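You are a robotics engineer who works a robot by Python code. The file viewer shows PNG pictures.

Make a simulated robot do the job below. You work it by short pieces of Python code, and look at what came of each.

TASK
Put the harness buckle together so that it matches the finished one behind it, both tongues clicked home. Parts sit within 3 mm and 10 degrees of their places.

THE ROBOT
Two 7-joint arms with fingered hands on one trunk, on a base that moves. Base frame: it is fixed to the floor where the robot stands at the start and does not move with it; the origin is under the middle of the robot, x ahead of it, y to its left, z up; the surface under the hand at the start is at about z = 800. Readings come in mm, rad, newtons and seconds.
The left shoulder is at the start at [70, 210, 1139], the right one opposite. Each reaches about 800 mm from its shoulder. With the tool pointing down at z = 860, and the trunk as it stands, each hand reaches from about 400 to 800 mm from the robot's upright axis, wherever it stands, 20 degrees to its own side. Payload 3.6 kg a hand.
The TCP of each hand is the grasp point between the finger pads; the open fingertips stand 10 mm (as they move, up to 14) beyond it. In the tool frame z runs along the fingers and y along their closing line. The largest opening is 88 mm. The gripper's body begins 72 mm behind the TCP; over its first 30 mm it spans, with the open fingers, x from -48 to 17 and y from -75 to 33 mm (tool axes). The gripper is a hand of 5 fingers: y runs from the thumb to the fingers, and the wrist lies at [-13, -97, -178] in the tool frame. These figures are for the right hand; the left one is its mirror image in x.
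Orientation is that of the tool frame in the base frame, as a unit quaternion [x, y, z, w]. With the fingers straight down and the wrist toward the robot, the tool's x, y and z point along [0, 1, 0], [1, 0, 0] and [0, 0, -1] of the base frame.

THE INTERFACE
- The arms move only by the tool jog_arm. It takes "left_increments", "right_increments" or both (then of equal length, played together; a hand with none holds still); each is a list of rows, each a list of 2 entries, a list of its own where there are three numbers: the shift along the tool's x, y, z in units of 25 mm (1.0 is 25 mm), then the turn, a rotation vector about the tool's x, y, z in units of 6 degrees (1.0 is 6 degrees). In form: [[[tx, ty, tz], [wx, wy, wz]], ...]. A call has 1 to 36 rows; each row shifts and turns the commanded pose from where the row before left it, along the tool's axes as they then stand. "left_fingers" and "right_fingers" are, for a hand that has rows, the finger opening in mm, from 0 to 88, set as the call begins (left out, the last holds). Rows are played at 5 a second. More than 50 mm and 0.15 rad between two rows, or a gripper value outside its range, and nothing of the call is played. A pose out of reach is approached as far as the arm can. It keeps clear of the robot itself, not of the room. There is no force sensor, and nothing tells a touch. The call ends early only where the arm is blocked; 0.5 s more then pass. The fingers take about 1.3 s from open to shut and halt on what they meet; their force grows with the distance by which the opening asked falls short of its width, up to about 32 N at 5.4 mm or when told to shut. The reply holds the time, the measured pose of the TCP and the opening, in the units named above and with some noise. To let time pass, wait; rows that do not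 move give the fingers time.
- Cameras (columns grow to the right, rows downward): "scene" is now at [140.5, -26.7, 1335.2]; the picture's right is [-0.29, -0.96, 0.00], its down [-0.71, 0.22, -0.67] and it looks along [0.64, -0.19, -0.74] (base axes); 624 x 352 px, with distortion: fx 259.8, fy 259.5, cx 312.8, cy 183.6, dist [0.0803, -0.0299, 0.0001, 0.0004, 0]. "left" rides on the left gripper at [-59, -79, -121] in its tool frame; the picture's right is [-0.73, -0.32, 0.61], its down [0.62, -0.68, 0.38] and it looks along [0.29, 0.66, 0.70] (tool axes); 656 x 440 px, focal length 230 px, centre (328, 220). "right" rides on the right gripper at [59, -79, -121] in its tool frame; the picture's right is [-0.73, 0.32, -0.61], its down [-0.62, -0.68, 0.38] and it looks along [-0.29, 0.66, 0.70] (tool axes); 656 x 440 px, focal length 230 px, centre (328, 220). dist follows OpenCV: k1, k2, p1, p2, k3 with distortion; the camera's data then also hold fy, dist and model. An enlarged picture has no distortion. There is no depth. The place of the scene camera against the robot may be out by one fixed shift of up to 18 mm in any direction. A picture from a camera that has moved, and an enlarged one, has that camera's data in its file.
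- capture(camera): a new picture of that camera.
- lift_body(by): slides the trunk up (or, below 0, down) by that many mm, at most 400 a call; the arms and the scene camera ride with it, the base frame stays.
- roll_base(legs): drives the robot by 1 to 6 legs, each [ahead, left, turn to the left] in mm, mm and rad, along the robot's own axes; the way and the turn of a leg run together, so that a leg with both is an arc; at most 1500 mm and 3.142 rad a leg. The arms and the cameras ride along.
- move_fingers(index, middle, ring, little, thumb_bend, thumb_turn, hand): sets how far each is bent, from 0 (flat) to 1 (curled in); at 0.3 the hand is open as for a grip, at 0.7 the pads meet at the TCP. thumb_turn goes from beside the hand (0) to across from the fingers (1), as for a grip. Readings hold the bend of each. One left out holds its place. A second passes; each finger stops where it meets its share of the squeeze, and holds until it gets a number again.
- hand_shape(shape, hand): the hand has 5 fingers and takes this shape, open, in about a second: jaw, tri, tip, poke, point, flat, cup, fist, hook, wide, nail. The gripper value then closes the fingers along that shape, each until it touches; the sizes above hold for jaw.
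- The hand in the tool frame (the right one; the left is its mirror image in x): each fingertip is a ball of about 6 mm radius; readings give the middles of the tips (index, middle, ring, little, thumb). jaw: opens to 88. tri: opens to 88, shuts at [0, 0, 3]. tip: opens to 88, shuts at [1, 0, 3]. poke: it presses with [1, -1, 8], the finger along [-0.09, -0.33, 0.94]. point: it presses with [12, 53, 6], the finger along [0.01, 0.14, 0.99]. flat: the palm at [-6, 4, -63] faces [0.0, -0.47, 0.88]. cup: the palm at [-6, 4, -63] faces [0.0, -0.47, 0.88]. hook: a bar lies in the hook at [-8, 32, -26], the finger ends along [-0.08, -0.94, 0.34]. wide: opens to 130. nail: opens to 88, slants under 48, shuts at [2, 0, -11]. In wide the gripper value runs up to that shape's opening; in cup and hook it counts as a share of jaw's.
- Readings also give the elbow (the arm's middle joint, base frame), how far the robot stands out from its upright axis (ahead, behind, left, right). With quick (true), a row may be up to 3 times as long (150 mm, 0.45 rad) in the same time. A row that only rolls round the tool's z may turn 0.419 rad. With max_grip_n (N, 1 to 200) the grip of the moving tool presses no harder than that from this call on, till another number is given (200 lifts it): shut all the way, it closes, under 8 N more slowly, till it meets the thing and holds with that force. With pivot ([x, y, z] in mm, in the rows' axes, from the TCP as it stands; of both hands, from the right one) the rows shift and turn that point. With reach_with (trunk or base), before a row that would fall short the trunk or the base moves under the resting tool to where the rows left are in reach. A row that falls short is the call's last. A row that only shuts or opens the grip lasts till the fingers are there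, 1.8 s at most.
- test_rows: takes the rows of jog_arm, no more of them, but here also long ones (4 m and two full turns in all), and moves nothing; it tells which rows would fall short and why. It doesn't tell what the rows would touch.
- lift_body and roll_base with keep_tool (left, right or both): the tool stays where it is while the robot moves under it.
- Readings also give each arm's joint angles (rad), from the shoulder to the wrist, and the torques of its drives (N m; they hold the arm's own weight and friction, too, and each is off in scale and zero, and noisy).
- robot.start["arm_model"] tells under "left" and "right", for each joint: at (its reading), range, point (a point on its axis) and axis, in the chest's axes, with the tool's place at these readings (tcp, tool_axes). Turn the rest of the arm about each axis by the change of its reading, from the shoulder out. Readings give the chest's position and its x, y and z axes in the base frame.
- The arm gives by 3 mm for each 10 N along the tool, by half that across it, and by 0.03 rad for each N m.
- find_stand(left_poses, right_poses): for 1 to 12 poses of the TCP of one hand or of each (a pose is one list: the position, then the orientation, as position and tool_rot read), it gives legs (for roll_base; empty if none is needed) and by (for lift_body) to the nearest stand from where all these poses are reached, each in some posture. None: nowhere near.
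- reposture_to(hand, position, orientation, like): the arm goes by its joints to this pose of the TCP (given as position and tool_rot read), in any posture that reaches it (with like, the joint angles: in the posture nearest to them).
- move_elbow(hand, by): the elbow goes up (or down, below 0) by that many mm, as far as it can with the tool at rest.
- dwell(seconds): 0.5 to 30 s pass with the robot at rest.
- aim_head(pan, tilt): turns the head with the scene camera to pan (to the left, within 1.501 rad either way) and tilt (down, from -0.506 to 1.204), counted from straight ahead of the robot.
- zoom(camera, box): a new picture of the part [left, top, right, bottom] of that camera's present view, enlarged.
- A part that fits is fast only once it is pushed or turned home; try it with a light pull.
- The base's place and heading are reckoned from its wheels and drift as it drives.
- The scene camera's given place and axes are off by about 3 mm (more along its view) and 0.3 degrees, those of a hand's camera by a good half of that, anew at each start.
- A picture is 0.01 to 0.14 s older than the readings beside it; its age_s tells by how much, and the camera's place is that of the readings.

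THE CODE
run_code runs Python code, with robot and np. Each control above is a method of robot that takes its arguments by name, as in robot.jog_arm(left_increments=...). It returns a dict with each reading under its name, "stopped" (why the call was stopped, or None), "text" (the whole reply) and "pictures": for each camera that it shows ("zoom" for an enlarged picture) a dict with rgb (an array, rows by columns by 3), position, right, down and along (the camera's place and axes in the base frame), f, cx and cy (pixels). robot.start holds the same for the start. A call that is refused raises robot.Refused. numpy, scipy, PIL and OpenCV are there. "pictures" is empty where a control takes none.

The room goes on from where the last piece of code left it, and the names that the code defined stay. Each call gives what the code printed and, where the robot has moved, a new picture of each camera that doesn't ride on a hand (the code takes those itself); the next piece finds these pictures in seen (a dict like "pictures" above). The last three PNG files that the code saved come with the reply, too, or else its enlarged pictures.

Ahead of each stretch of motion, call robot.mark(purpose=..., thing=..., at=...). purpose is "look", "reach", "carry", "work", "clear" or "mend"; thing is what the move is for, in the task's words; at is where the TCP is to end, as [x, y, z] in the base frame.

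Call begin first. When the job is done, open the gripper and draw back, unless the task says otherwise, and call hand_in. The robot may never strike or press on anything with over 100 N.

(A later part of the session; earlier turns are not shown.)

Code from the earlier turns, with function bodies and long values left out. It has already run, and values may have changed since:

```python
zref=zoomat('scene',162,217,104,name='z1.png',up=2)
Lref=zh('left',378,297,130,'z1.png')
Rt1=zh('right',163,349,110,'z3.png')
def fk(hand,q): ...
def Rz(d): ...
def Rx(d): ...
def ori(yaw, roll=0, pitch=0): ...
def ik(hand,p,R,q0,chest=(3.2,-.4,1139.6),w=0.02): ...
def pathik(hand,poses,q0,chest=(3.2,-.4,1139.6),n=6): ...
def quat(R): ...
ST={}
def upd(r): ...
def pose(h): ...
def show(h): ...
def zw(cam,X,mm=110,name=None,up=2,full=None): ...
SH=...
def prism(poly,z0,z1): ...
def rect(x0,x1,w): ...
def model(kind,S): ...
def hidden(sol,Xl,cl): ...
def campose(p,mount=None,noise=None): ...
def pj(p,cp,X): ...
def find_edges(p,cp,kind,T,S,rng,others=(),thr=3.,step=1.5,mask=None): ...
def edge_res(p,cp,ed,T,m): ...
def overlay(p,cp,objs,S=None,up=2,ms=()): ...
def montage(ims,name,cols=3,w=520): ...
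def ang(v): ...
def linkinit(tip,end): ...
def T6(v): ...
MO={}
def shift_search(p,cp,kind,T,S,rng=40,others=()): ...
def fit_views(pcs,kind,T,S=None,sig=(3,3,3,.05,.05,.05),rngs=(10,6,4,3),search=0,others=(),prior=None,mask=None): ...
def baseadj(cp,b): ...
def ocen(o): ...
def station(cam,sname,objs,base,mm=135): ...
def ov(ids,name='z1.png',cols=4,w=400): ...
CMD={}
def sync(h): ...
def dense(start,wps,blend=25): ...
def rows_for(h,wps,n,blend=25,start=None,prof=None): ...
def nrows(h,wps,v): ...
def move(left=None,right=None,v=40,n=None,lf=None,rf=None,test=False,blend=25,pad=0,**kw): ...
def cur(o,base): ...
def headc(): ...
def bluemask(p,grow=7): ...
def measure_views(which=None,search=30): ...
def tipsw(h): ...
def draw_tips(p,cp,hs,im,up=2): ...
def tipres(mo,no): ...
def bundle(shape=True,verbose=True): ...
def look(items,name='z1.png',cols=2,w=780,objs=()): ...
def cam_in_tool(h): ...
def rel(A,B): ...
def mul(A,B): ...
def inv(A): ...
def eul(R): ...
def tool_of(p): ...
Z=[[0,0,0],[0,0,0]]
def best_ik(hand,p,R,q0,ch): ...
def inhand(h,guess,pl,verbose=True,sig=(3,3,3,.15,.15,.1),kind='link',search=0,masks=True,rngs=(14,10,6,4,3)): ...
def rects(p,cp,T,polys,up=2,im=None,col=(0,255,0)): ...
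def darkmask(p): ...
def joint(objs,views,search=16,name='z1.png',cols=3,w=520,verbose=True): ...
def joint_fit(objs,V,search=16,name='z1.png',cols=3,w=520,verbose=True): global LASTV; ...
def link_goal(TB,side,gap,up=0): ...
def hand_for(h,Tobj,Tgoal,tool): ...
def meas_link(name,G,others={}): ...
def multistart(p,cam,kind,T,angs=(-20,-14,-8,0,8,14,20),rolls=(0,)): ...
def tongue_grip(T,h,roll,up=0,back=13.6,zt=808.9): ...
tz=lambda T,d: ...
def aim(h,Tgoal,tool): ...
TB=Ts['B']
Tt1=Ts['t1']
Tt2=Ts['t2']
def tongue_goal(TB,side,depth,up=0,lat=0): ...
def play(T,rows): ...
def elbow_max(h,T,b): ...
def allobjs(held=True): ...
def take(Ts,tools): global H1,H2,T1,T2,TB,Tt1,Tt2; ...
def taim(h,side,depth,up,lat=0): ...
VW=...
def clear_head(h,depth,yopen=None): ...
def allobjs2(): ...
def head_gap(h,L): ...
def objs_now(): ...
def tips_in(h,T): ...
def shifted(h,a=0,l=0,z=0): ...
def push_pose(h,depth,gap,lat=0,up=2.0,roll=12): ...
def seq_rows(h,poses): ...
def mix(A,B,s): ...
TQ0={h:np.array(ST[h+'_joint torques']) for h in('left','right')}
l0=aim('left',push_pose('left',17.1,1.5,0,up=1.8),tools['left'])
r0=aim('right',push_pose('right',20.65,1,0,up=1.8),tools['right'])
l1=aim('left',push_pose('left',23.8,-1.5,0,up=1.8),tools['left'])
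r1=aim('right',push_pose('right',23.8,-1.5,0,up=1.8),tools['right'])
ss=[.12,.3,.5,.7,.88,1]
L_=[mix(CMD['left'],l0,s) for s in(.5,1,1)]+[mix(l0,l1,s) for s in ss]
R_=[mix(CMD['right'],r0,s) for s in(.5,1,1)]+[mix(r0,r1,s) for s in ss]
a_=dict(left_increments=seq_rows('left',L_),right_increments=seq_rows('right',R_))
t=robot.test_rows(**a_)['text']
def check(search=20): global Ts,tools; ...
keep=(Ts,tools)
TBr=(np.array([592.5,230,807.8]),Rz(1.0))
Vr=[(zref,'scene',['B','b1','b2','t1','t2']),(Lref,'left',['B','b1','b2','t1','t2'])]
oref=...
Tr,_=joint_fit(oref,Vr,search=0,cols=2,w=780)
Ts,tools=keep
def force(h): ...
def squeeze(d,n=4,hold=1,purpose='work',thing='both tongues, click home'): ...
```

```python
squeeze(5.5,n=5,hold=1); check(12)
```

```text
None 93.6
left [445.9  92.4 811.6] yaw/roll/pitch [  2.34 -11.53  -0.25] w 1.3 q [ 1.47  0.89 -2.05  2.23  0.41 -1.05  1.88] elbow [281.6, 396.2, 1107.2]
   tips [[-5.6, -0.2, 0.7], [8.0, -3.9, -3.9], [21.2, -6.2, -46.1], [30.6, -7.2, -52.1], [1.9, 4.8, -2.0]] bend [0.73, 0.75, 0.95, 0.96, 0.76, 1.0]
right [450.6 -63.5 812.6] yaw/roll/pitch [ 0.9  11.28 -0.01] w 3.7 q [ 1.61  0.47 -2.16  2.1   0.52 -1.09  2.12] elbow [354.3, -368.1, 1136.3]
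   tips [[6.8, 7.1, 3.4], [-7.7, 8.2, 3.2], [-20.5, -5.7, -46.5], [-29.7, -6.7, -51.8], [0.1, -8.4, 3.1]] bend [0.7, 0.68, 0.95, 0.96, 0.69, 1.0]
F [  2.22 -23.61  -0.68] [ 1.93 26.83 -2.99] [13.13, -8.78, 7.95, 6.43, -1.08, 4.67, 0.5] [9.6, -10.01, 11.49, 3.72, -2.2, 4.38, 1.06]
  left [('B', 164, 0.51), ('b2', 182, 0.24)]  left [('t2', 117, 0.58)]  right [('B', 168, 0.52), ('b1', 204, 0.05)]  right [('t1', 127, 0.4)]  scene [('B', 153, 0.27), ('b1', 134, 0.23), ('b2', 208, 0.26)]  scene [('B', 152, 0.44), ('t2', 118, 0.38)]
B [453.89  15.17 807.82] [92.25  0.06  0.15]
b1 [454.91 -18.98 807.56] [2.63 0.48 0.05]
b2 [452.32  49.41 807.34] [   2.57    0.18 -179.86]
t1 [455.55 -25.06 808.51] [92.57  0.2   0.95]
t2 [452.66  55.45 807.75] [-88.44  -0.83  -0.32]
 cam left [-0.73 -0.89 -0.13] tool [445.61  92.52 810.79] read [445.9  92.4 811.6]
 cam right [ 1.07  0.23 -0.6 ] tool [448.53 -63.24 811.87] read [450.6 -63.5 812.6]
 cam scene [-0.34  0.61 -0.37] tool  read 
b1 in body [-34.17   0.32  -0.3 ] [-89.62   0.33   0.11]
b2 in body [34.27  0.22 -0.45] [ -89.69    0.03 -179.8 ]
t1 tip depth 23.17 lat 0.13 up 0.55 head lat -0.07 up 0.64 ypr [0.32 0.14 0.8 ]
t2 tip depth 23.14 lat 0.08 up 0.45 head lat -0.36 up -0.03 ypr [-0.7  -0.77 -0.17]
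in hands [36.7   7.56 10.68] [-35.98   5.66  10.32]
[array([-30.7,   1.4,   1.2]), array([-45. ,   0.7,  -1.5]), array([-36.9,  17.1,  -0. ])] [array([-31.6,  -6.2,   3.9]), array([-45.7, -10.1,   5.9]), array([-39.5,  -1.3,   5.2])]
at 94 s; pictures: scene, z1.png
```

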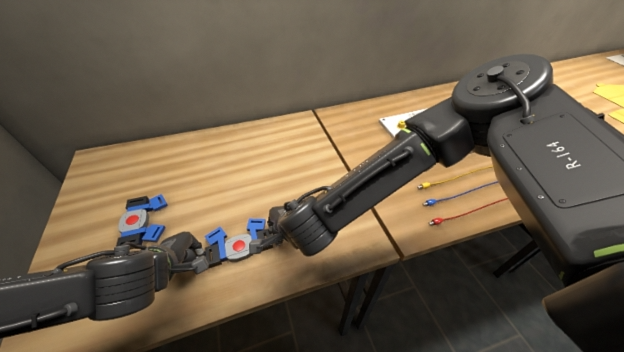

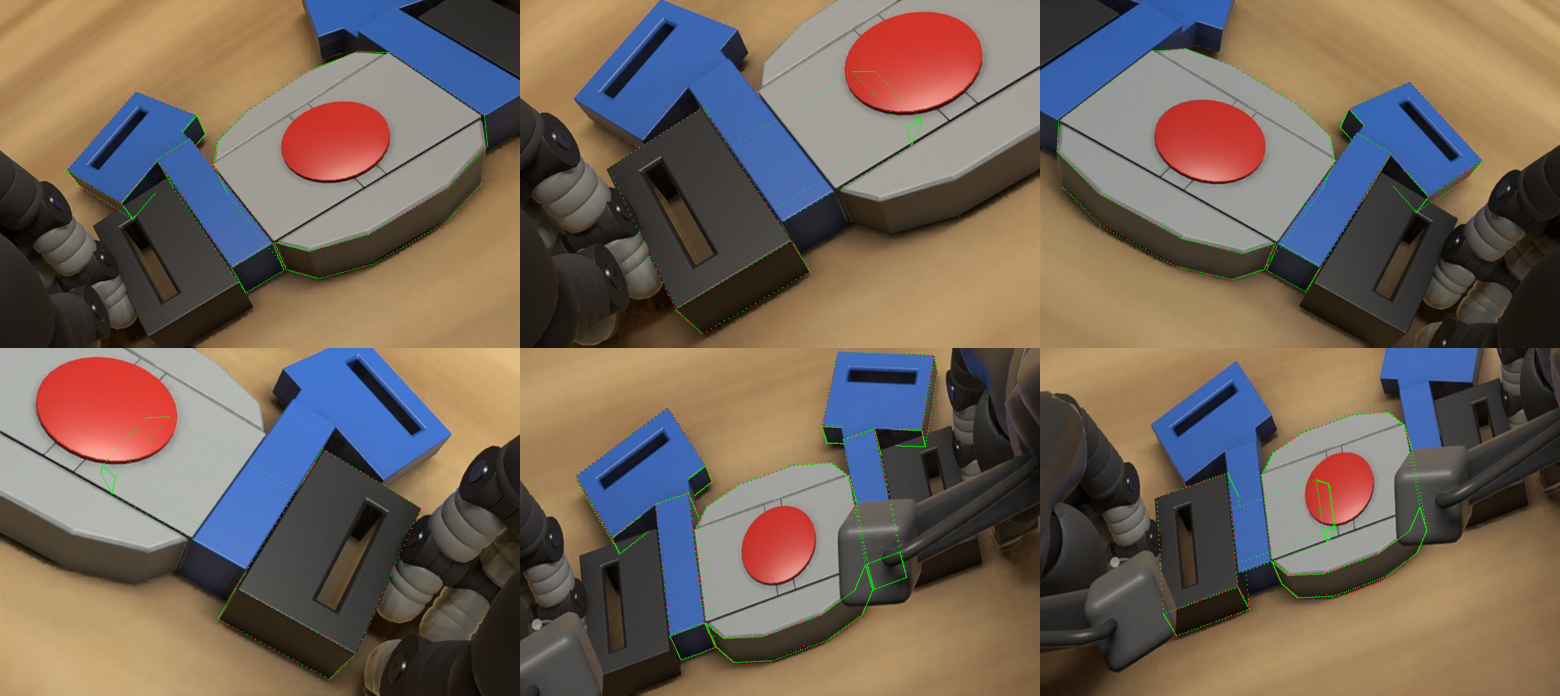

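```python
p=Rt1; cp=campose(p,MO['right']); T=p['T_t1']
for uv in((790,197),(802,248),(496,380),(483,326)):
    d=cp[1]@np.array([(uv[0]/2-p['cx'])/p['f'],(uv[1]/2-p['cy'])/p['f'],1]); Tn=fit_views([(p,cp)],'tongue',T,search=20)[0]
    o_=Tn[1].T@(cp[0]-Tn[0]); d_=Tn[1].T@d; print((o_+d_*(SH['H']-o_[2])/d_[2]).round(1))
ax=TB[1][:,0].copy(); ax[2]=0; a_={}
for h,sg in(('left',1),('right',-1)):
    R=pose(h)[1]; a_[h+'_increments']=[[(R.T@(ax*sg*d+np.array([0,0,z]))/25).tolist(),[0,0,0]] for d,z in((2,0),(4,0),(4,0),(3,0),(2,3),(1,8),(0,7),(0,3))]
robot.mark(purpose='reach',thing='strap slots of the tongues, for a light pull',at=(pose('right')[0]-ax*16+[0,0,21]).tolist())
r=upd(robot.jog_arm(**a_)); print(r['stopped'],r['time_s']); show('left'); show('right'); check(16)
```

```text
[-20.   14.9   7.8]
[-13.9  14.7   7.8]
[-13.8 -15.1   7.8]
[-19.9 -15.1   7.8]
None 95.7
left [442.8 101.3 831.4] yaw/roll/pitch [  1.84 -12.01  -0.29] w 3.0 q [ 1.51  0.95 -2.03  2.28  0.46 -1.04  1.83] elbow [269.6, 405.8, 1113.4]
   tips [[-7.0, 8.3, 3.7], [6.1, 8.1, 3.3], [21.2, -6.2, -46.1], [30.6, -7.2, -52.1], [0.2, -8.9, 3.3]] bend [0.67, 0.68, 0.95, 0.96, 0.69, 1.0]
right [449.3 -72.6 833.8] yaw/roll/pitch [ 1.61 12.18  0.15] w 3.5 q [ 1.67  0.52 -2.16  2.15  0.56 -1.07  2.1 ] elbow [349.4, -377.8, 1152.5]
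   tips [[6.9, 8.2, 2.6], [-7.7, 8.2, 3.2], [-20.5, -5.7, -46.5], [-29.7, -6.7, -51.8], [0.1, -8.4, 3.1]] bend [0.68, 0.68, 0.95, 0.96, 0.69, 1.0]
F [-1.36  0.99  1.72] [-1.06 -0.74  1.09] [12.06, 0.84, 3.74, 1.2, -0.35, 0.1, -0.06] [10.68, 0.02, 4.83, 0.19, -0.34, 0.02, -0.07]
  left [('B', 77, 0.52), ('b2', 186, 0.3)]  left [('t2', 77, 0.36)]  right [('B', 47, 0.35), ('b1', 173, 0.53)]  right [('t1', 79, 0.31)]  scene [('B', 117, 0.41), ('b1', 155, 0.55), ('b2', 196, 0.26)]  scene [('B', 122, 0.4), ('t2', 93, 0.9)]
B [452.61  16.53 807.8 ] [92.26  0.02  0.03]
b1 [463.27 -16.85 811.15] [2.84 8.01 5.25]
b2 [460.34  51.09 807.47] [   1.84    0.27 -179.99]
t1 [457.06 -24.24 808.93] [92.31  0.24 -2.17]
t2 [452.25  57.09 808.27] [-87.54   3.03   1.31]
 cam left [-0.2   0.1   0.32] tool [443.45 100.78 831.19] read [442.8 101.3 831.4]
 cam right [-0.29 -0.73  0.17] tool [446.96 -71.6  834.37] read [449.3 -72.6 833.8]
 cam scene [ 0.23  0.5  -0.34] tool  read 
b1 in body [-33.78  -9.34   3.35] [-89.42   7.98   5.27]
b2 in body [34.23 -9.09 -0.31] [ -90.42    0.24 -179.97]
t1 tip depth 22.52 lat -2.81 up 0.98 head lat -2.84 up 1.12 ypr [ 0.06  0.22 -2.2 ]
t2 tip depth 22.85 lat -1.37 up -1.40 head lat -1.25 up 0.49 ypr [0.2  3.05 1.34]
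in hands [40.76 11.52 34.62] [-38.2    7.47  31.56]
[array([-39.8,   2.8,  24.3]), array([-54. ,   3.1,  20.6]), array([-46.2,  19.5,  23. ])] [array([-37.3,   1.7,  18.8]), array([-50.1,   1.6,  15.8]), array([-44.6, -15.4,  17.6])]
at 96 s; pictures: scene, z1.png
```

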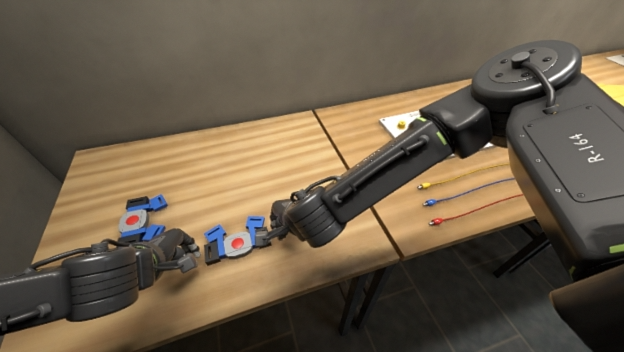

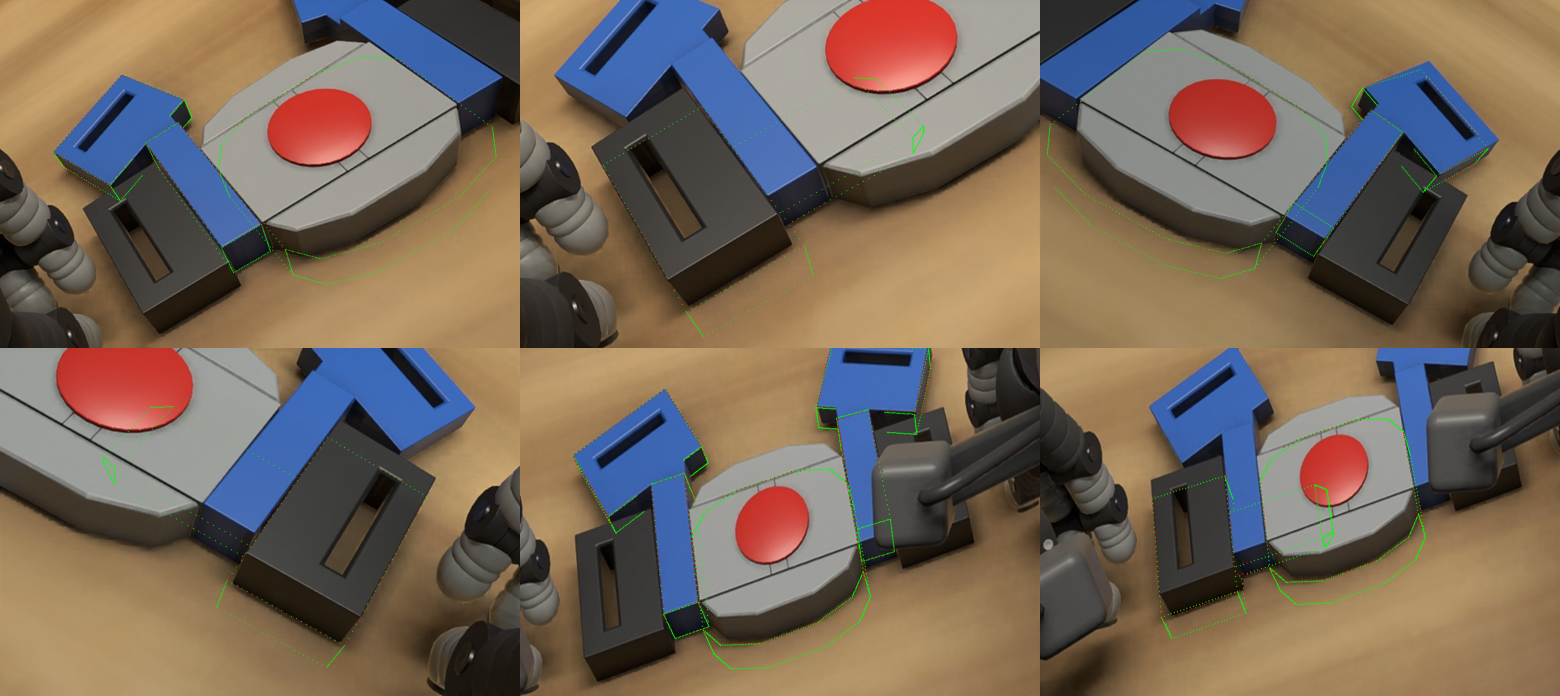

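```python
def assembly(TBg): return dict(B=('body',TBg,True),b1=('link',link_goal(TBg,-1,0.4),False),b2=('link',link_goal(TBg,1,0.4),False),t1=('tongue',tongue_goal(TBg,-1,23),False),t2=('tongue',tongue_goal(TBg,1,23),False))
TBg=(np.array([461.5,16.8,807.8]),Rz(92))
Ts,tools=joint(assembly(TBg),VW,search=16); take(Ts,tools); print(tips_in('right',Tt1),tips_in('left',Tt2))
sync('left');sync('right')
MID={'right':np.array([-7.2,16.3,3.3]),'left':np.array([7.2,16.3,3.3])}
def groove_pose(h,up,out=0,roll=18):
    sd=-1 if h=='right' else 1; R=ori(ang(TB[1][:,0])-90,-sd*roll); T=Tt1 if h=='right' else Tt2
    c=T[0]+T[1]@[-16.9-out,0,0]; c[2]=807.8+SH['H']+5.0+up
    return c-R@MID[h],R
wl=[aim('left',groove_pose('left',8,8),tools['left']),aim('left',groove_pose('left',2.5),tools['left'])]
wr=[aim('right',groove_pose('right',8,8),tools['right']),aim('right',groove_pose('right',2.5),tools['right'])]
r=move(wl,wr,test=True,n=8,blend=5); print(CMD['left'][0],wl[0][0],wl[1][0])
```

```text
left [('B', 166, 0.6), ('b2', 191, 0.22)]  left [('t2', 126, 0.29)]  right [('B', 159, 0.35), ('b1', 187, 0.19)]  right [('t1', 125, 0.27)]  scene [('B', 188, 0.36), ('b1', 159, 0.23), ('b2', 204, 0.25)]  scene [('B', 188, 0.33), ('t2', 132, 0.24)]
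B [461.76  16.85 807.82] [92.24  0.17  0.04]
b1 [463.01 -17.28 807.77] [ 1.85  0.59 -0.02]
b2 [460.34  51.06 807.19] [   1.86    0.13 -179.9 ]
t1 [464.07 -23.74 807.77] [92.4  -0.1   0.37]
t2 [460.98  57.63 807.16] [-87.29   0.03   0.02]
 cam left [-0.55  0.08  0.66] tool [443.07 100.79 831.53] read [442.8 101.3 831.4]
 cam right [ 0.59 -0.52 -1.29] tool [447.77 -71.4  832.86] read [449.3 -72.6 833.8]
 cam scene [-0.08  0.43 -0.45] tool  read 
b1 in body [-34.15   0.08  -0.15] [-90.39   0.55   0.15]
b2 in body [34.24  0.07 -0.54] [ -90.38    0.09 -179.73]
t1 tip depth 22.80 lat -0.62 up -0.00 head lat -0.72 up -0.17 ypr [ 0.16 -0.28  0.33]
t2 tip depth 22.66 lat -1.11 up -0.66 head lat -0.82 up -0.54 ypr [0.47 0.2  0.06]
in hands [40.97 17.78 34.24] [-37.65  16.63  32.92]
[array([-39.7,  10.1,  23.9]), array([-53.9,  10.3,  20.4]), array([-46.1,  26.8,  22. ])] [array([-36.2,  -7.7,  22.2]), array([-49.1,  -7.6,  19.9]), array([-43.7, -24.7,  21.1])]
8 rows: every row is in reach
left fingertips at the last pose, as now bent (base frame): [[453.0, 60.0, 828.0], [452.0, 74.0, 824.0], [437.0, 102.0, 866.0], [435.0, 112.0, 869.0], [436.0, 66.0, 826.0]]
right fingertips at the last pose, as now bent (base frame): [[458.0, -28.0, 828.0], [458.0, -42.0, 824.0], [445.0, -71.0, 867.0], [444.0, -81.0, 869.0], [442.0, -35.0, 826.0]]
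[442.8 101.3 831.4] [443.59  76.55 833.82] [444.03  68.56 828.33]
at 96 s; pictures: scene, z1.png
```

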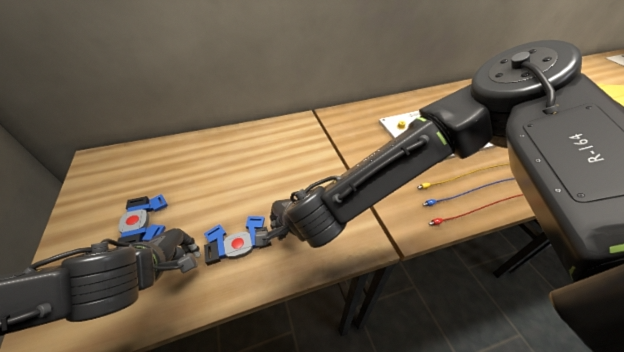

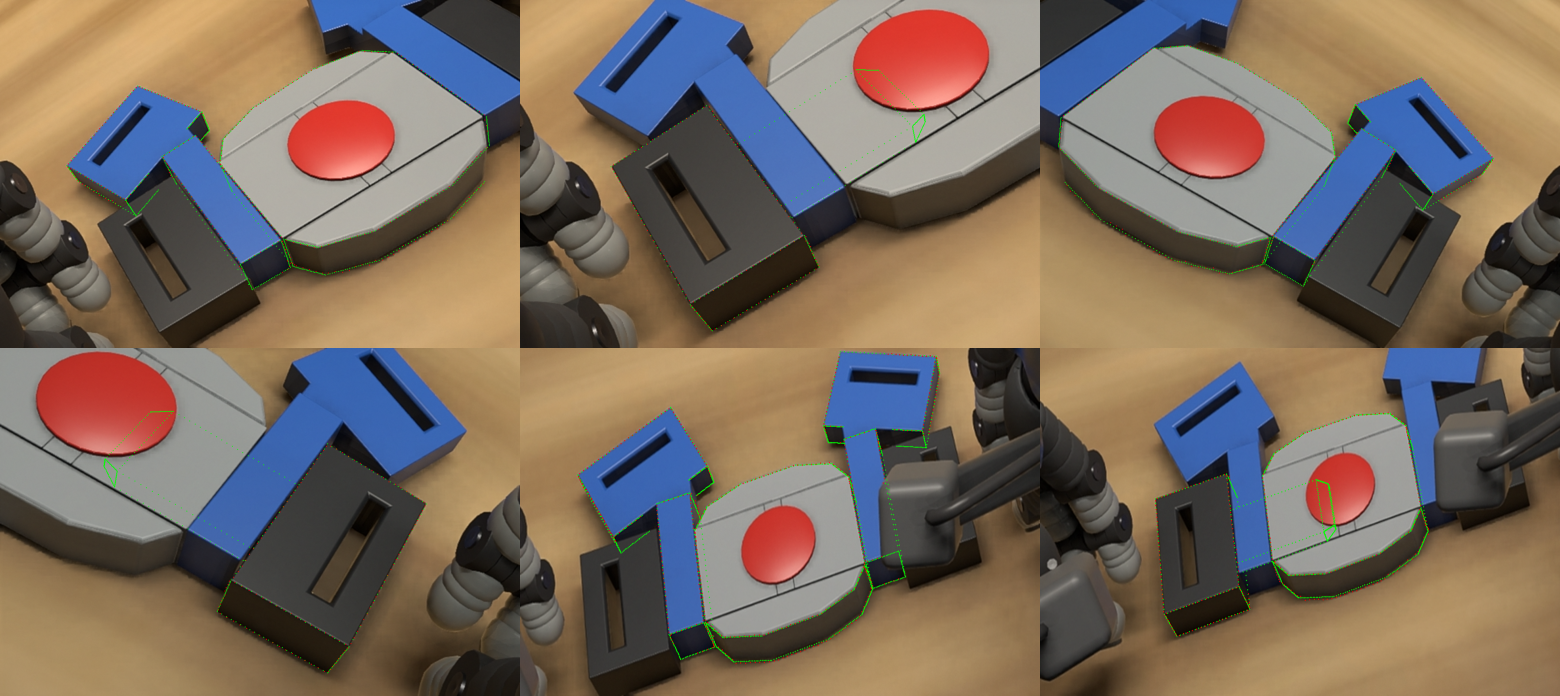

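```python
robot.mark(purpose='reach',thing='strap slots of the tongues, for a light pull',at=wr[-1][0].tolist())
r=move(wl,wr,n=7,blend=5,lf=20,rf=20)
Ts,tools=joint(assembly(TB),VW,search=12); take(Ts,tools); print(tips_in('right',Tt1),tips_in('left',Tt2))
TQ0={h:np.array(ST[h+'_joint torques']) for h in('left','right')}
```

```text
7 rows; stopped: None t 97.7
left [444.   68.6 828.8] yaw/roll/pitch [  2.37 -17.82  -0.04] w 18.0 q [ 1.46  0.9  -2.    2.25  0.41 -1.01  1.93] elbow [280.7, 397.5, 1103.9]
   tips [[-7.5, 15.9, 4.1], [6.1, 16.3, 2.7], [21.2, -6.2, -46.1], [30.6, -7.2, -52.1], [-0.2, -16.1, 3.2]] bend [0.61, 0.61, 0.95, 0.96, 0.62, 1.0]
   off [-0.03  0.04  0.47] [ 0.25  0.11 -0.16]
right [449.7 -36.2 830. ] yaw/roll/pitch [ 2.12 17.97 -0.42] w 18.5 q [ 1.6   0.46 -2.12  2.1   0.48 -1.03  2.18] elbow [358.8, -363.0, 1131.6]
   tips [[7.5, 15.9, 2.1], [-7.5, 15.5, 4.6], [-20.5, -5.7, -46.5], [-29.7, -6.7, -51.8], [0.3, -15.6, 3.0]] bend [0.61, 0.61, 0.95, 0.96, 0.62, 1.0]
   off [-0.11  0.41  0.49] [-0.25 -0.32 -0.24]
  left [('B', 174, 0.27), ('b2', 119, 0.46)]  left [('t2', 113, 0.42)]  right [('B', 182, 0.29), ('b1', 121, 0.27)]  right [('t1', 94, 0.49)]  scene [('B', 167, 0.44), ('b1', 71, 0.21), ('b2', 149, 0.27)]  scene [('B', 169, 0.37), ('t2', 93, 0.71)]
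B [462.34  17.08 807.8 ] [92.5   0.05  0.05]
b1 [463.99 -16.98 807.18] [ 1.86  0.37 -0.53]
b2 [459.72  51.   809.05] [   2.08    0.65 -179.43]
t1 [463.92 -23.21 808.88] [91.63  3.33  0.74]
t2 [459.63  57.22 808.81] [-87.62   2.11  -2.82]
 cam left [-0.29  0.02  0.8 ] tool [444.65  68.59 828.85] read [444.   68.6 828.8]
 cam right [-0.23 -0.63 -0.1 ] tool [448.95 -34.39 828.52] read [449.7 -36.2 830. ]
 cam scene [ 0.5  0.6 -0.8] tool  read 
b1 in body [-34.1   -0.16  -0.65] [-90.64   0.32  -0.48]
b2 in body [34.    1.14  1.27] [ -90.41    0.59 -179.38]
t1 tip depth 23.05 lat -0.36 up -0.99 head lat 0.18 up 1.04 ypr [-0.87  3.28  0.68]
t2 tip depth 23.20 lat 1.03 up -0.31 head lat 0.96 up 1.04 ypr [-0.12  2.16 -2.76]
in hands [ 4.04 15.22 22.06] [-5.24 14.54 22.72]
[array([-4. , -0.3, 19.9]), array([-17.1,  -0.2,  12.1]), array([-10.6,  31.1,  15.8])] [array([-4.2,  0.5, 18.3]), array([-17.4,   1.1,  15.1]), array([-11.5, -31.4,  15.1])]
at 98 s; pictures: scene, z1.png
```

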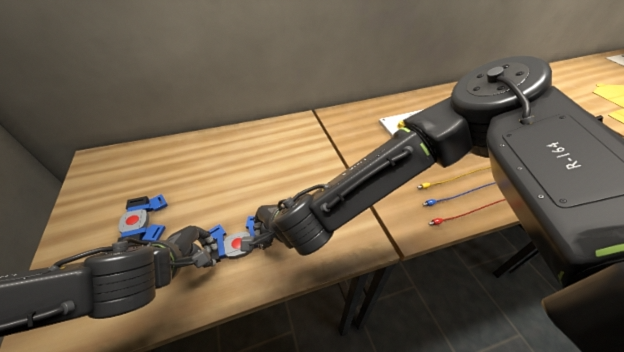

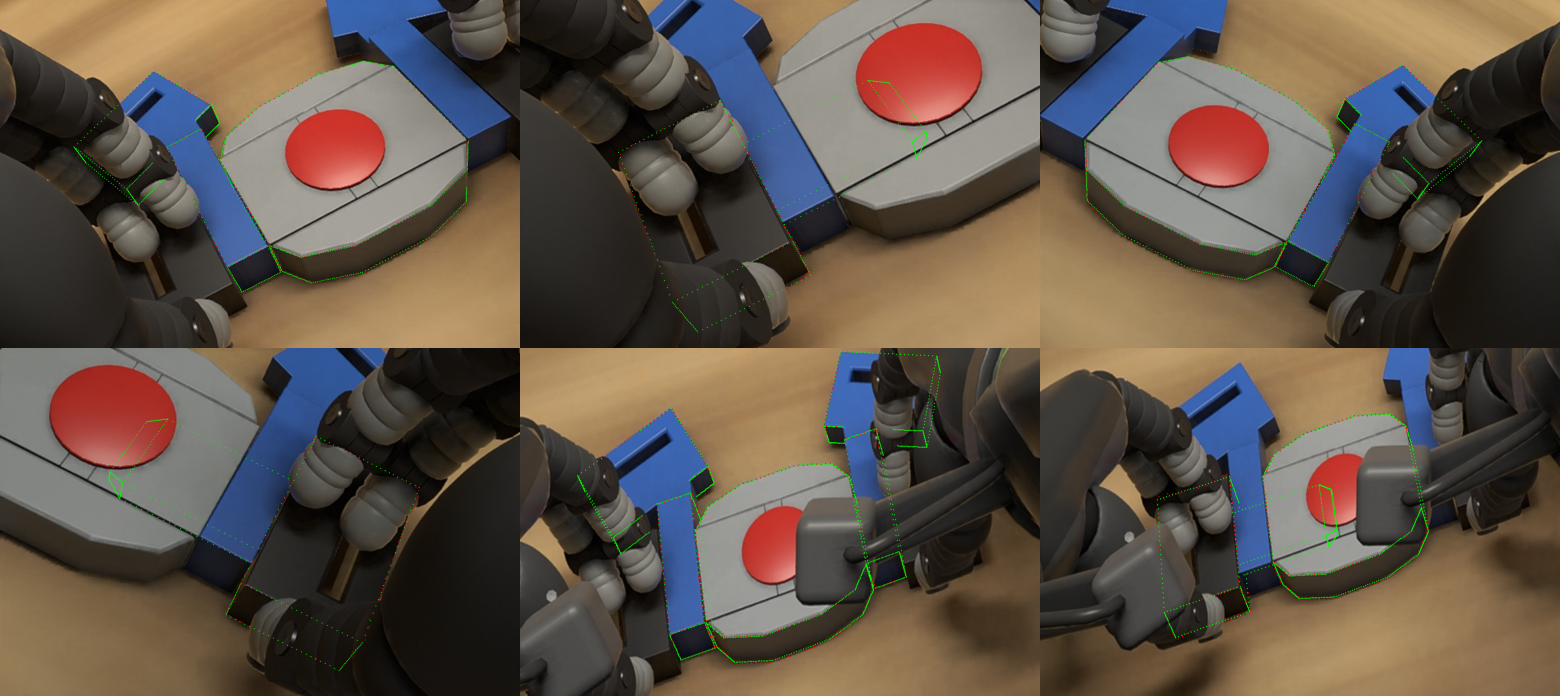

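```python
ax=TB[1][:,0].copy(); ax[2]=0; a_={}
for h,sg,dz in(('left',1,5.9),('right',-1,4.0)):
    R=pose(h)[1]; st=[(0,-dz*.4),(0,-dz*.4),(0,-dz*.2),(0,0),(1,0),(1.2,0),(1.2,0),(0.8,0),(0,0)]
    a_[h+'_increments']=[[(R.T@(ax*sg*d+np.array([0,0,z]))/25).tolist(),[0,0,0]] for d,z in st]
robot.mark(purpose='work',thing='light pull on both tongues',at=(pose('right')[0]-ax*4.2+[0,0,-4]).tolist())
r=upd(robot.jog_arm(**a_)); print(r['stopped'],r['time_s']); show('left'); show('right')
print('F',force('left'),force('right'),ST['left_joint torques'],ST['right_joint torques'])
VP=[('left',['B','b2','t2','b1'],None,150),('right',['B','b1','t1','b2'],None,150),('left',['t2'],None,115),('right',['t1'],None,115),('scene',['B','t2','b2'],None,190)]
o={k:(v[0],v[1],True) for k,v in assembly(TB).items()}
Ts,tools=joint(o,VP,search=10); take(Ts,tools); print(tips_in('right',Tt1),tips_in('left',Tt2))
montage([np.clip(255*(LASTV[i][0]['rgb']/255.)**.7,0,255).astype(np.uint8) for i in(2,3)],'z2.png',2,780)
```

```text
None 99.7
left [444.2  71.3 826.5] yaw/roll/pitch [  1.97 -18.57  -0.5 ] w 18.3 q [ 1.44  0.91 -1.99  2.25  0.39 -0.98  1.93] elbow [277.0, 399.0, 1098.0]
   tips [[-7.5, 15.9, 4.1], [6.9, 16.4, 4.2], [21.2, -6.2, -46.1], [30.6, -7.2, -52.1], [-0.6, -16.5, 2.5]] bend [0.61, 0.61, 0.95, 0.96, 0.62, 1.0]
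right [449.5 -36.3 826.1] yaw/roll/pitch [ 2.74 18.3  -0.69] w 19.3 q [ 1.59  0.48 -2.12  2.1   0.46 -1.02  2.17] elbow [354.5, -367.3, 1129.4]
   tips [[7.5, 15.9, 2.1], [-7.1, 17.9, 2.9], [-20.5, -5.7, -46.5], [-29.7, -6.7, -51.8], [0.3, -15.6, 3.0]] bend [0.61, 0.6, 0.95, 0.96, 0.62, 1.0]
F [-2.8   7.2  -5.51] [ -2.06 -10.08  -1.29] [8.07, 2.82, 0.1, -0.45, 0.5, -1.2, -0.23] [9.3, 3.48, 1.25, -1.2, 0.53, -1.3, -0.3]
  left [('B', 174, 0.47), ('b2', 120, 0.22), ('t2', 97, 0.69), ('b1', 122, 0.21)]  right [('B', 173, 0.28), ('b1', 128, 0.21), ('t1', 102, 0.41), ('b2', 142, 0.25)]  left [('t2', 90, 0.66)]  right [('t1', 105, 0.51)]  scene [('B', 169, 0.33), ('t2', 93, 0.32), ('b2', 159, 0.24)]
B [461.85  16.37 807.83] [92.56  0.09  0.02]
b1 [463.03 -17.72 807.74] [ 1.93  0.12 -0.02]
b2 [460.    50.56 807.77] [  1.93   0.11 179.98]
t1 [464.17 -24.04 807.82] [92.62 -0.02  0.12]
t2 [460.6   56.51 807.88] [-88.38   0.14   0.07]
 cam left [-0.44 -0.46  0.11] tool [443.88  69.59 826.09] read [444.2  71.3 826.5]
 cam right [ 0.34  0.23 -0.97] tool [447.66 -37.07 825.88] read [449.5 -36.3 826.1]
 cam scene [ 0.13  0.29 -0.63] tool  read 
b1 in body [-34.1    0.35  -0.15] [-90.63   0.1    0.07]
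b2 in body [34.24  0.32 -0.01] [ -90.62    0.09 -179.93]
t1 tip depth 22.97 lat -0.47 up -0.01 head lat -0.51 up -0.08 ypr [ 0.06 -0.11  0.1 ]
t2 tip depth 23.28 lat 0.05 up -0.04 head lat -0.54 up 0.11 ypr [-0.94  0.24  0.09]
in hands [ 5.99 16.88 21.15] [-7.04 16.17 21.7 ]
[array([-4.5,  1.2, 18.6]), array([-18.1,  -0.8,  13.3]), array([-11. ,  32.7,  15.1])] [array([-5.2, -0.4, 16.8]), array([-18.8,   0.1,  12.1]), array([-12.2, -32.8,  15.9])]
at 100 s; pictures: scene, z1.png, z2.png
```

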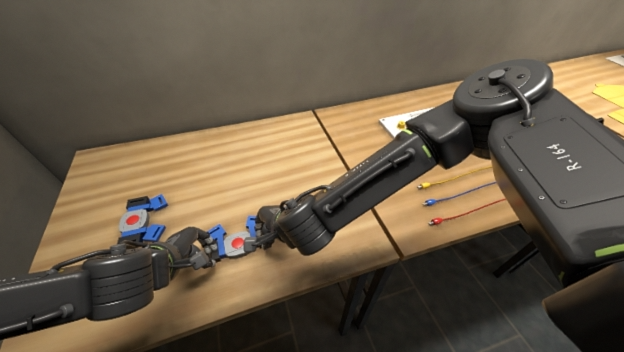

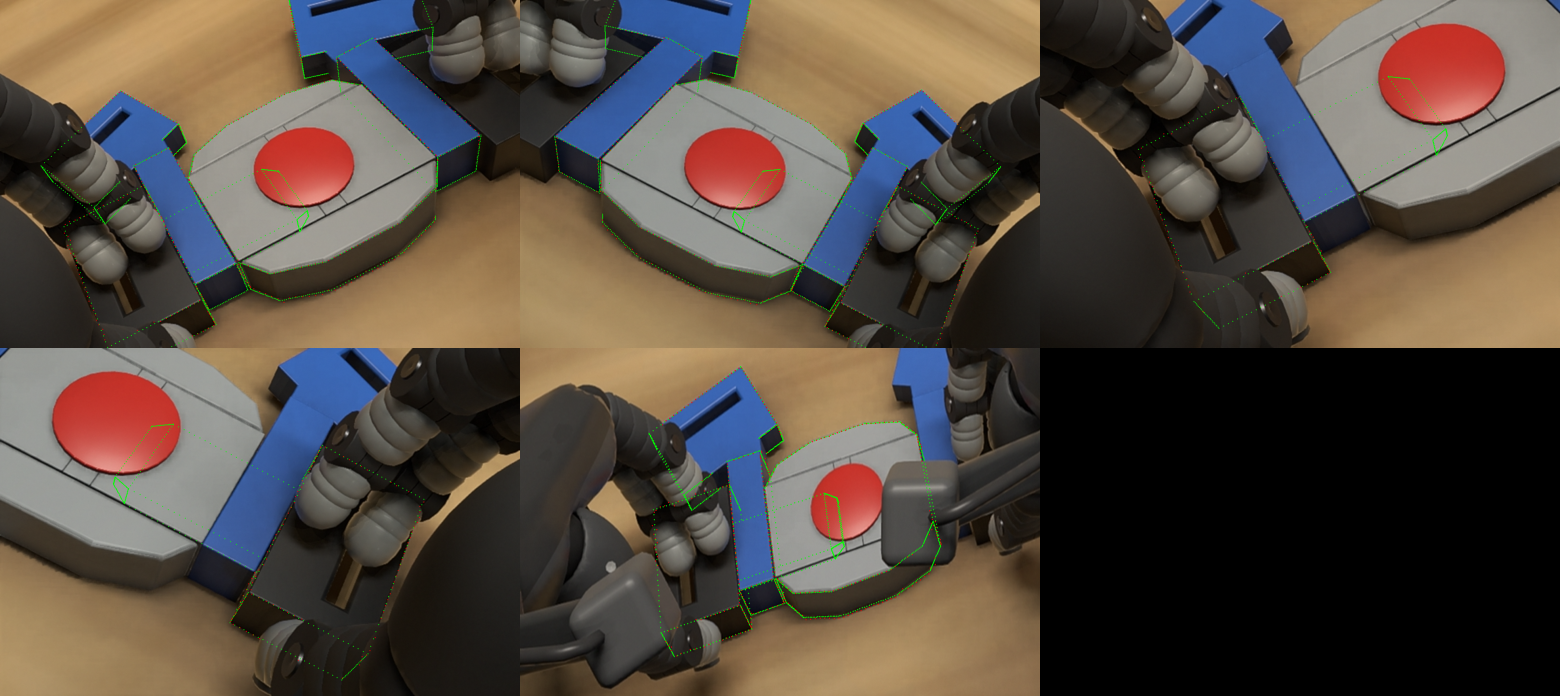

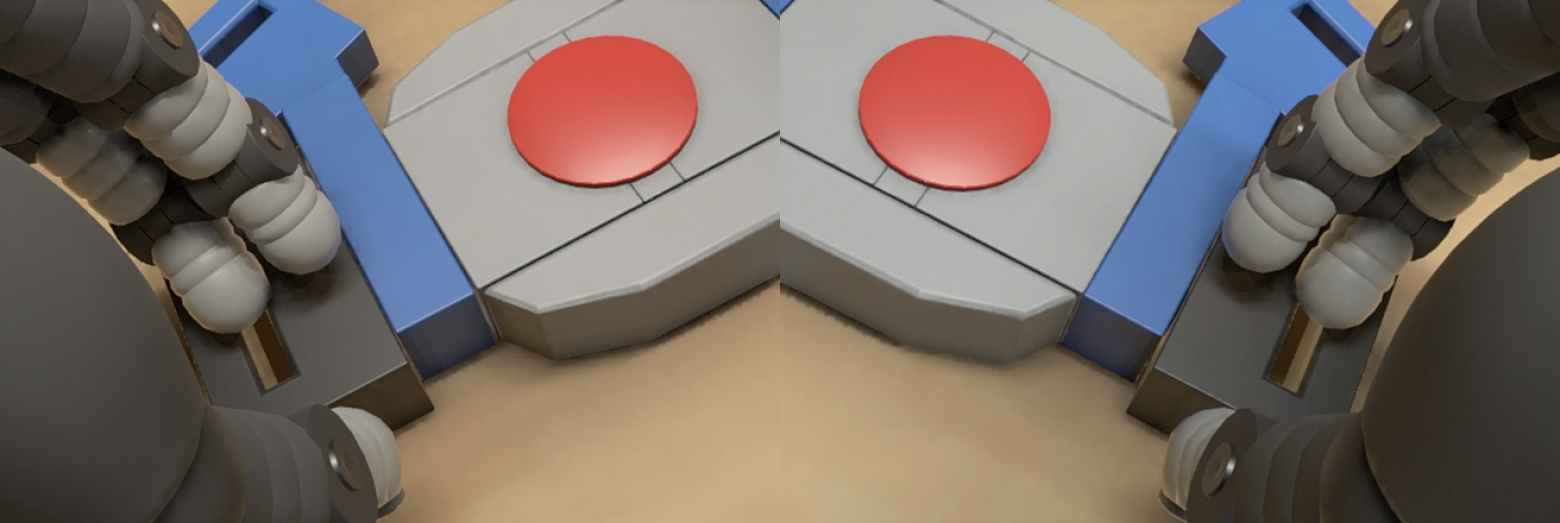

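```python
a_={}
for h,sg in(('left',1),('right',-1)):
    R=pose(h)[1]; st=[(-2,0),(-1.8,1),(0,4),(0,8),(1,12),(3,14)]
    a_[h+'_increments']=[[(R.T@(ax*sg*d+np.array([0,0,z]))/25).tolist(),[0,0,0]] for d,z in st]
robot.mark(purpose='clear',thing='harness buckle',at=(pose('right')[0]+[0,0,39]).tolist())
r=upd(robot.jog_arm(**a_)); print(r['stopped'],r['time_s'])
sync('left');sync('right')
wl=[(np.array([490,95,965.]),ori(0,-12))]; wr=[(np.array([480,-150,965.]),ori(0,12))]
print([elbow_max('left',mix(CMD['left'],wl[0],s),(0,-41)) for s in(0,.25,.5,.75,1)])
r=move(wl,wr,test=True,n=9)
if 'every row is in reach' in r['text'] and max(elbow_max('left',mix(CMD['left'],wl[0],s),(0,-41))[1] for s in(0,.25,.5,.75,1))<430:
    robot.mark(purpose='clear',thing='harness buckle',at=wr[0][0].tolist())
    r=move(wl,wr,n=9,lf=88,rf=88)
    A=['B','b1','b2','t1','t2']
    Ts,tools=joint(assembly(TB),[('scene',A,None,210),('left',A,None,200),('right',A,None,200)],search=16,cols=2,w=780); take(Ts,tools)
    pa=zw('scene',TB[0]+[15,0,0],230); pb=zw('scene',[594,215,808],300)
    montage([pa['rgb'],pb['rgb']],'z2.png',2,780)
    Tr2,_=joint_fit({k:(oref[k][0],Tr[k],True) for k in oref},[(pb,'scene',A)],search=20,name=None)
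```

```text
None 101.6
[(298, 410), (300, 411), (305, 411), (313, 410), (323, 408)]
9 rows: every row is in reach
left fingertips at the last pose, as now bent (base frame): [[505.0, 87.0, 962.0], [505.0, 101.0, 960.0], [483.0, 125.0, 1005.0], [482.0, 135.0, 1009.0], [472.0, 94.0, 961.0]]
right fingertips at the last pose, as now bent (base frame): [[495.0, -142.0, 964.0], [495.0, -157.0, 961.0], [473.0, -180.0, 1007.0], [472.0, -190.0, 1010.0], [463.0, -149.0, 963.0]]
9 rows; stopped: None t 104.1
left [489.3  94.6 964.2] yaw/roll/pitch [  0.17 -11.78   0.1 ] w 81.6 q [ 1.84  0.94 -1.92  2.21  0.99 -1.05  1.54] elbow [266.2, 401.3, 1190.7]
   tips [[-8.1, 49.9, 2.3], [7.0, 50.0, 3.8], [21.2, -6.2, -46.1], [30.6, -7.2, -52.1], [0.2, -50.1, 0.8]] bend [0.3, 0.3, 0.95, 0.96, 0.34, 0.98]
   off [-0.7 -0.4 -0.8] [0.22 0.1  0.15]
right [ 478.1 -149.6  965.6] yaw/roll/pitch [-0.04 12.42  0.41] w 79.9 q [ 2.03  0.83 -2.12  2.24  0.99 -0.97  1.71] elbow [279.5, -457.3, 1232.5]
   tips [[8.3, 49.7, 2.1], [-6.6, 50.1, 3.2], [-20.5, -5.7, -46.5], [-29.7, -6.7, -51.8], [-0.3, -50.6, 0.8]] bend [0.31, 0.3, 0.95, 0.96, 0.34, 0.97]
   off [-1.9  0.4  0.6] [0.42 0.4  0.04]
  scene [('B', 187, 0.26), ('b1', 200, 0.23), ('b2', 206, 0.26), ('t1', 141, 0.3), ('t2', 133, 0.37)]  left [('B', 166, 0.48), ('b1', 195, 0.26), ('b2', 248, 0.33), ('t1', 128, 0.29), ('t2', 129, 0.55)]  right [('B', 158, 0.31), ('b1', 207, 0.23), ('b2', 193, 0.23), ('t1', 162, 0.31), ('t2', 106, 0.27)]
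B [463.3   17.17 807.8 ] [92.03 -0.05 -0.12]
b1 [463.88 -17.2  808.04] [1.54 0.43 0.19]
b2 [461.46  51.03 808.31] [  1.86   0.42 179.91]
t1 [464.83 -23.5  808.08] [91.94 -0.01  0.65]
t2 [462.12  57.81 808.07] [-87.95   0.17  -0.42]
 cam left [ 0.19 -0.54  0.28] tool [489.66  94.69 963.83] read [489.3  94.6 964.2]
 cam right [-0.11  0.16 -0.48] tool [ 477.06 -149.84  965.19] read [ 478.1 -149.6  965.6]
 cam scene [-0.19  0.33  0.01] tool  read 
b1 in body [-34.36   0.64   0.27] [-90.49   0.55   0.13]
b2 in body [33.91  0.64  0.48] [-90.17   0.54 179.86]
t1 tip depth 22.75 lat -0.15 up 0.28 head lat -0.09 up 0.31 ypr [-0.09  0.04  0.77]
t2 tip depth 22.78 lat -0.28 up 0.16 head lat -0.27 up 0.23 ypr [ 0.02  0.12 -0.54]
in hands [ 89.87 -11.33 180.53] [ -4.12 -26.75 160.14]
  scene [('B', 146, 0.26), ('b1', 203, 0.25), ('b2', 105, 0.61), ('t1', 157, 0.24), ('t2', 87, 0.27)]
B [594.01 231.46 807.79] [-0.47  0.05  0.01]
b1 [560.13 232.91 807.81] [-91.26   0.1    0.06]
b2 [640.1  236.23 807.8 ] [-91.1    0.09 179.97]
t1 [553.66 232.61 807.81] [-0.96 -0.06  0.02]
t2 [621.99 231.06 807.8 ] [179.42   0.04   0.01]
 cam scene [-0.01 -0.06  0.11] tool  read
at 108 s; pictures: scene, z1.png, z2.png
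```

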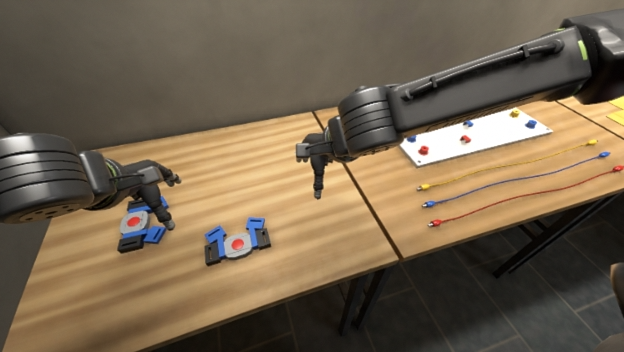

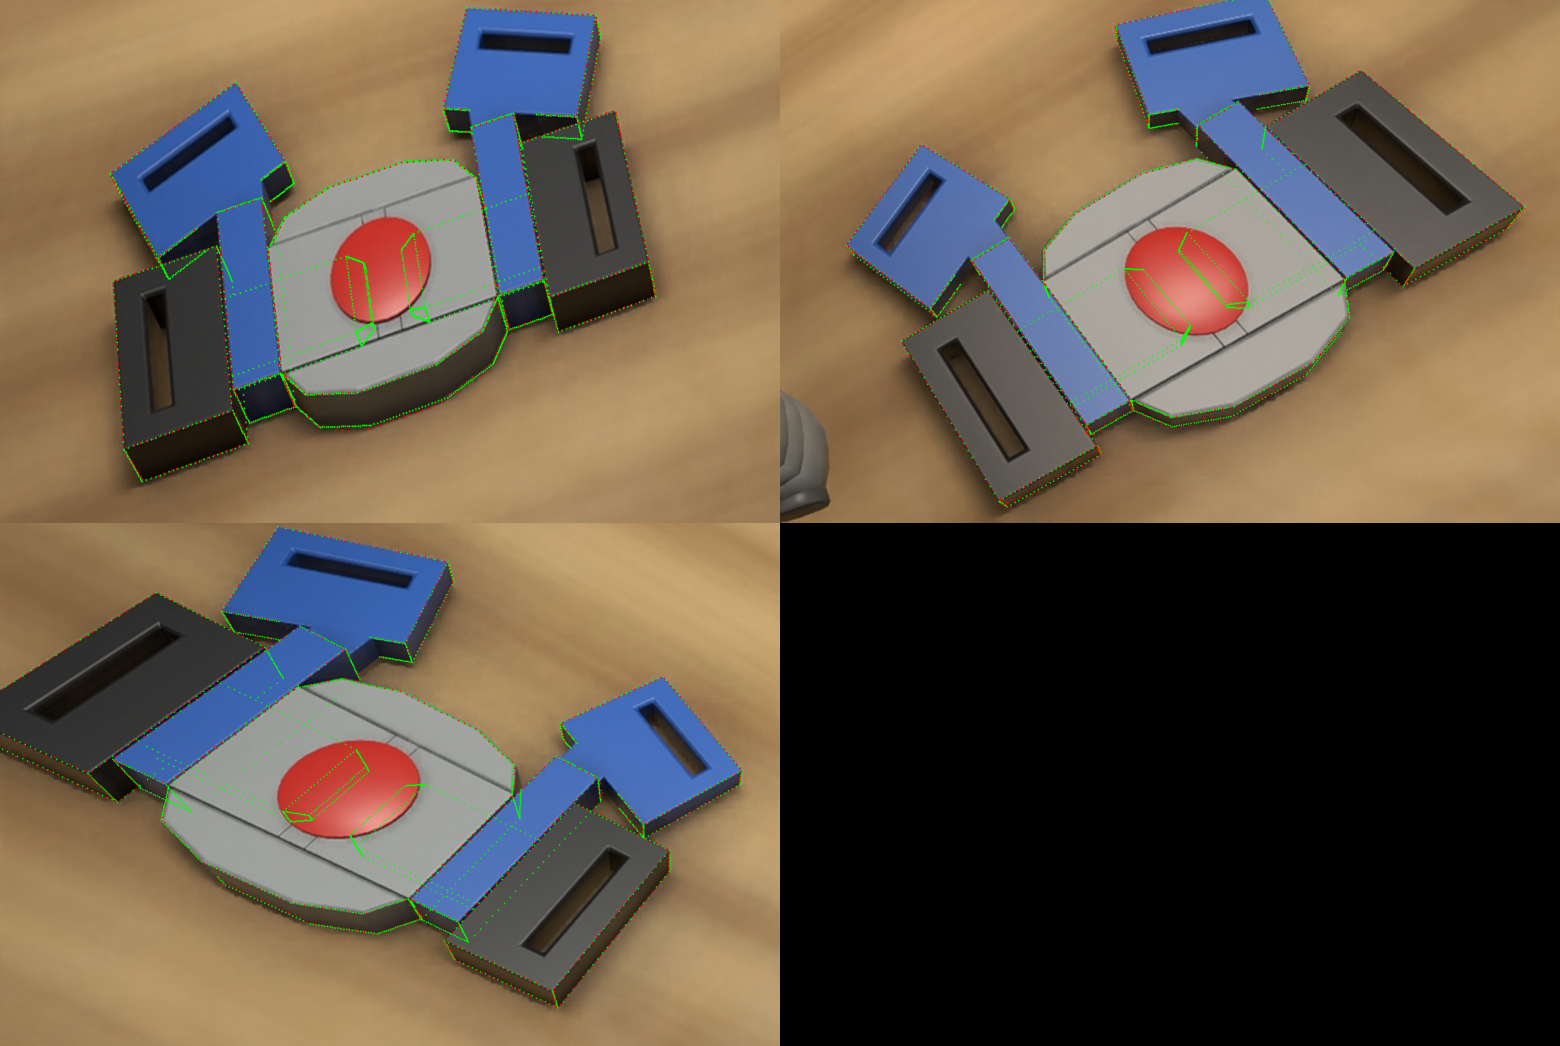

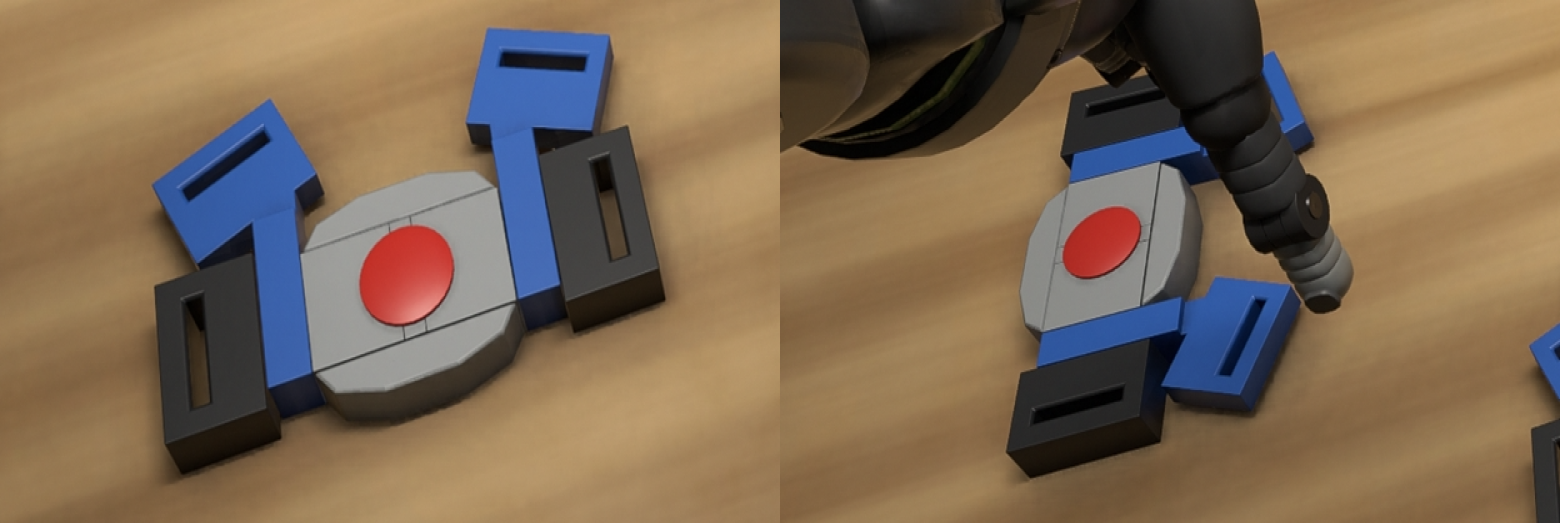

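Request:
hand_in()

```text
Handed in.
```

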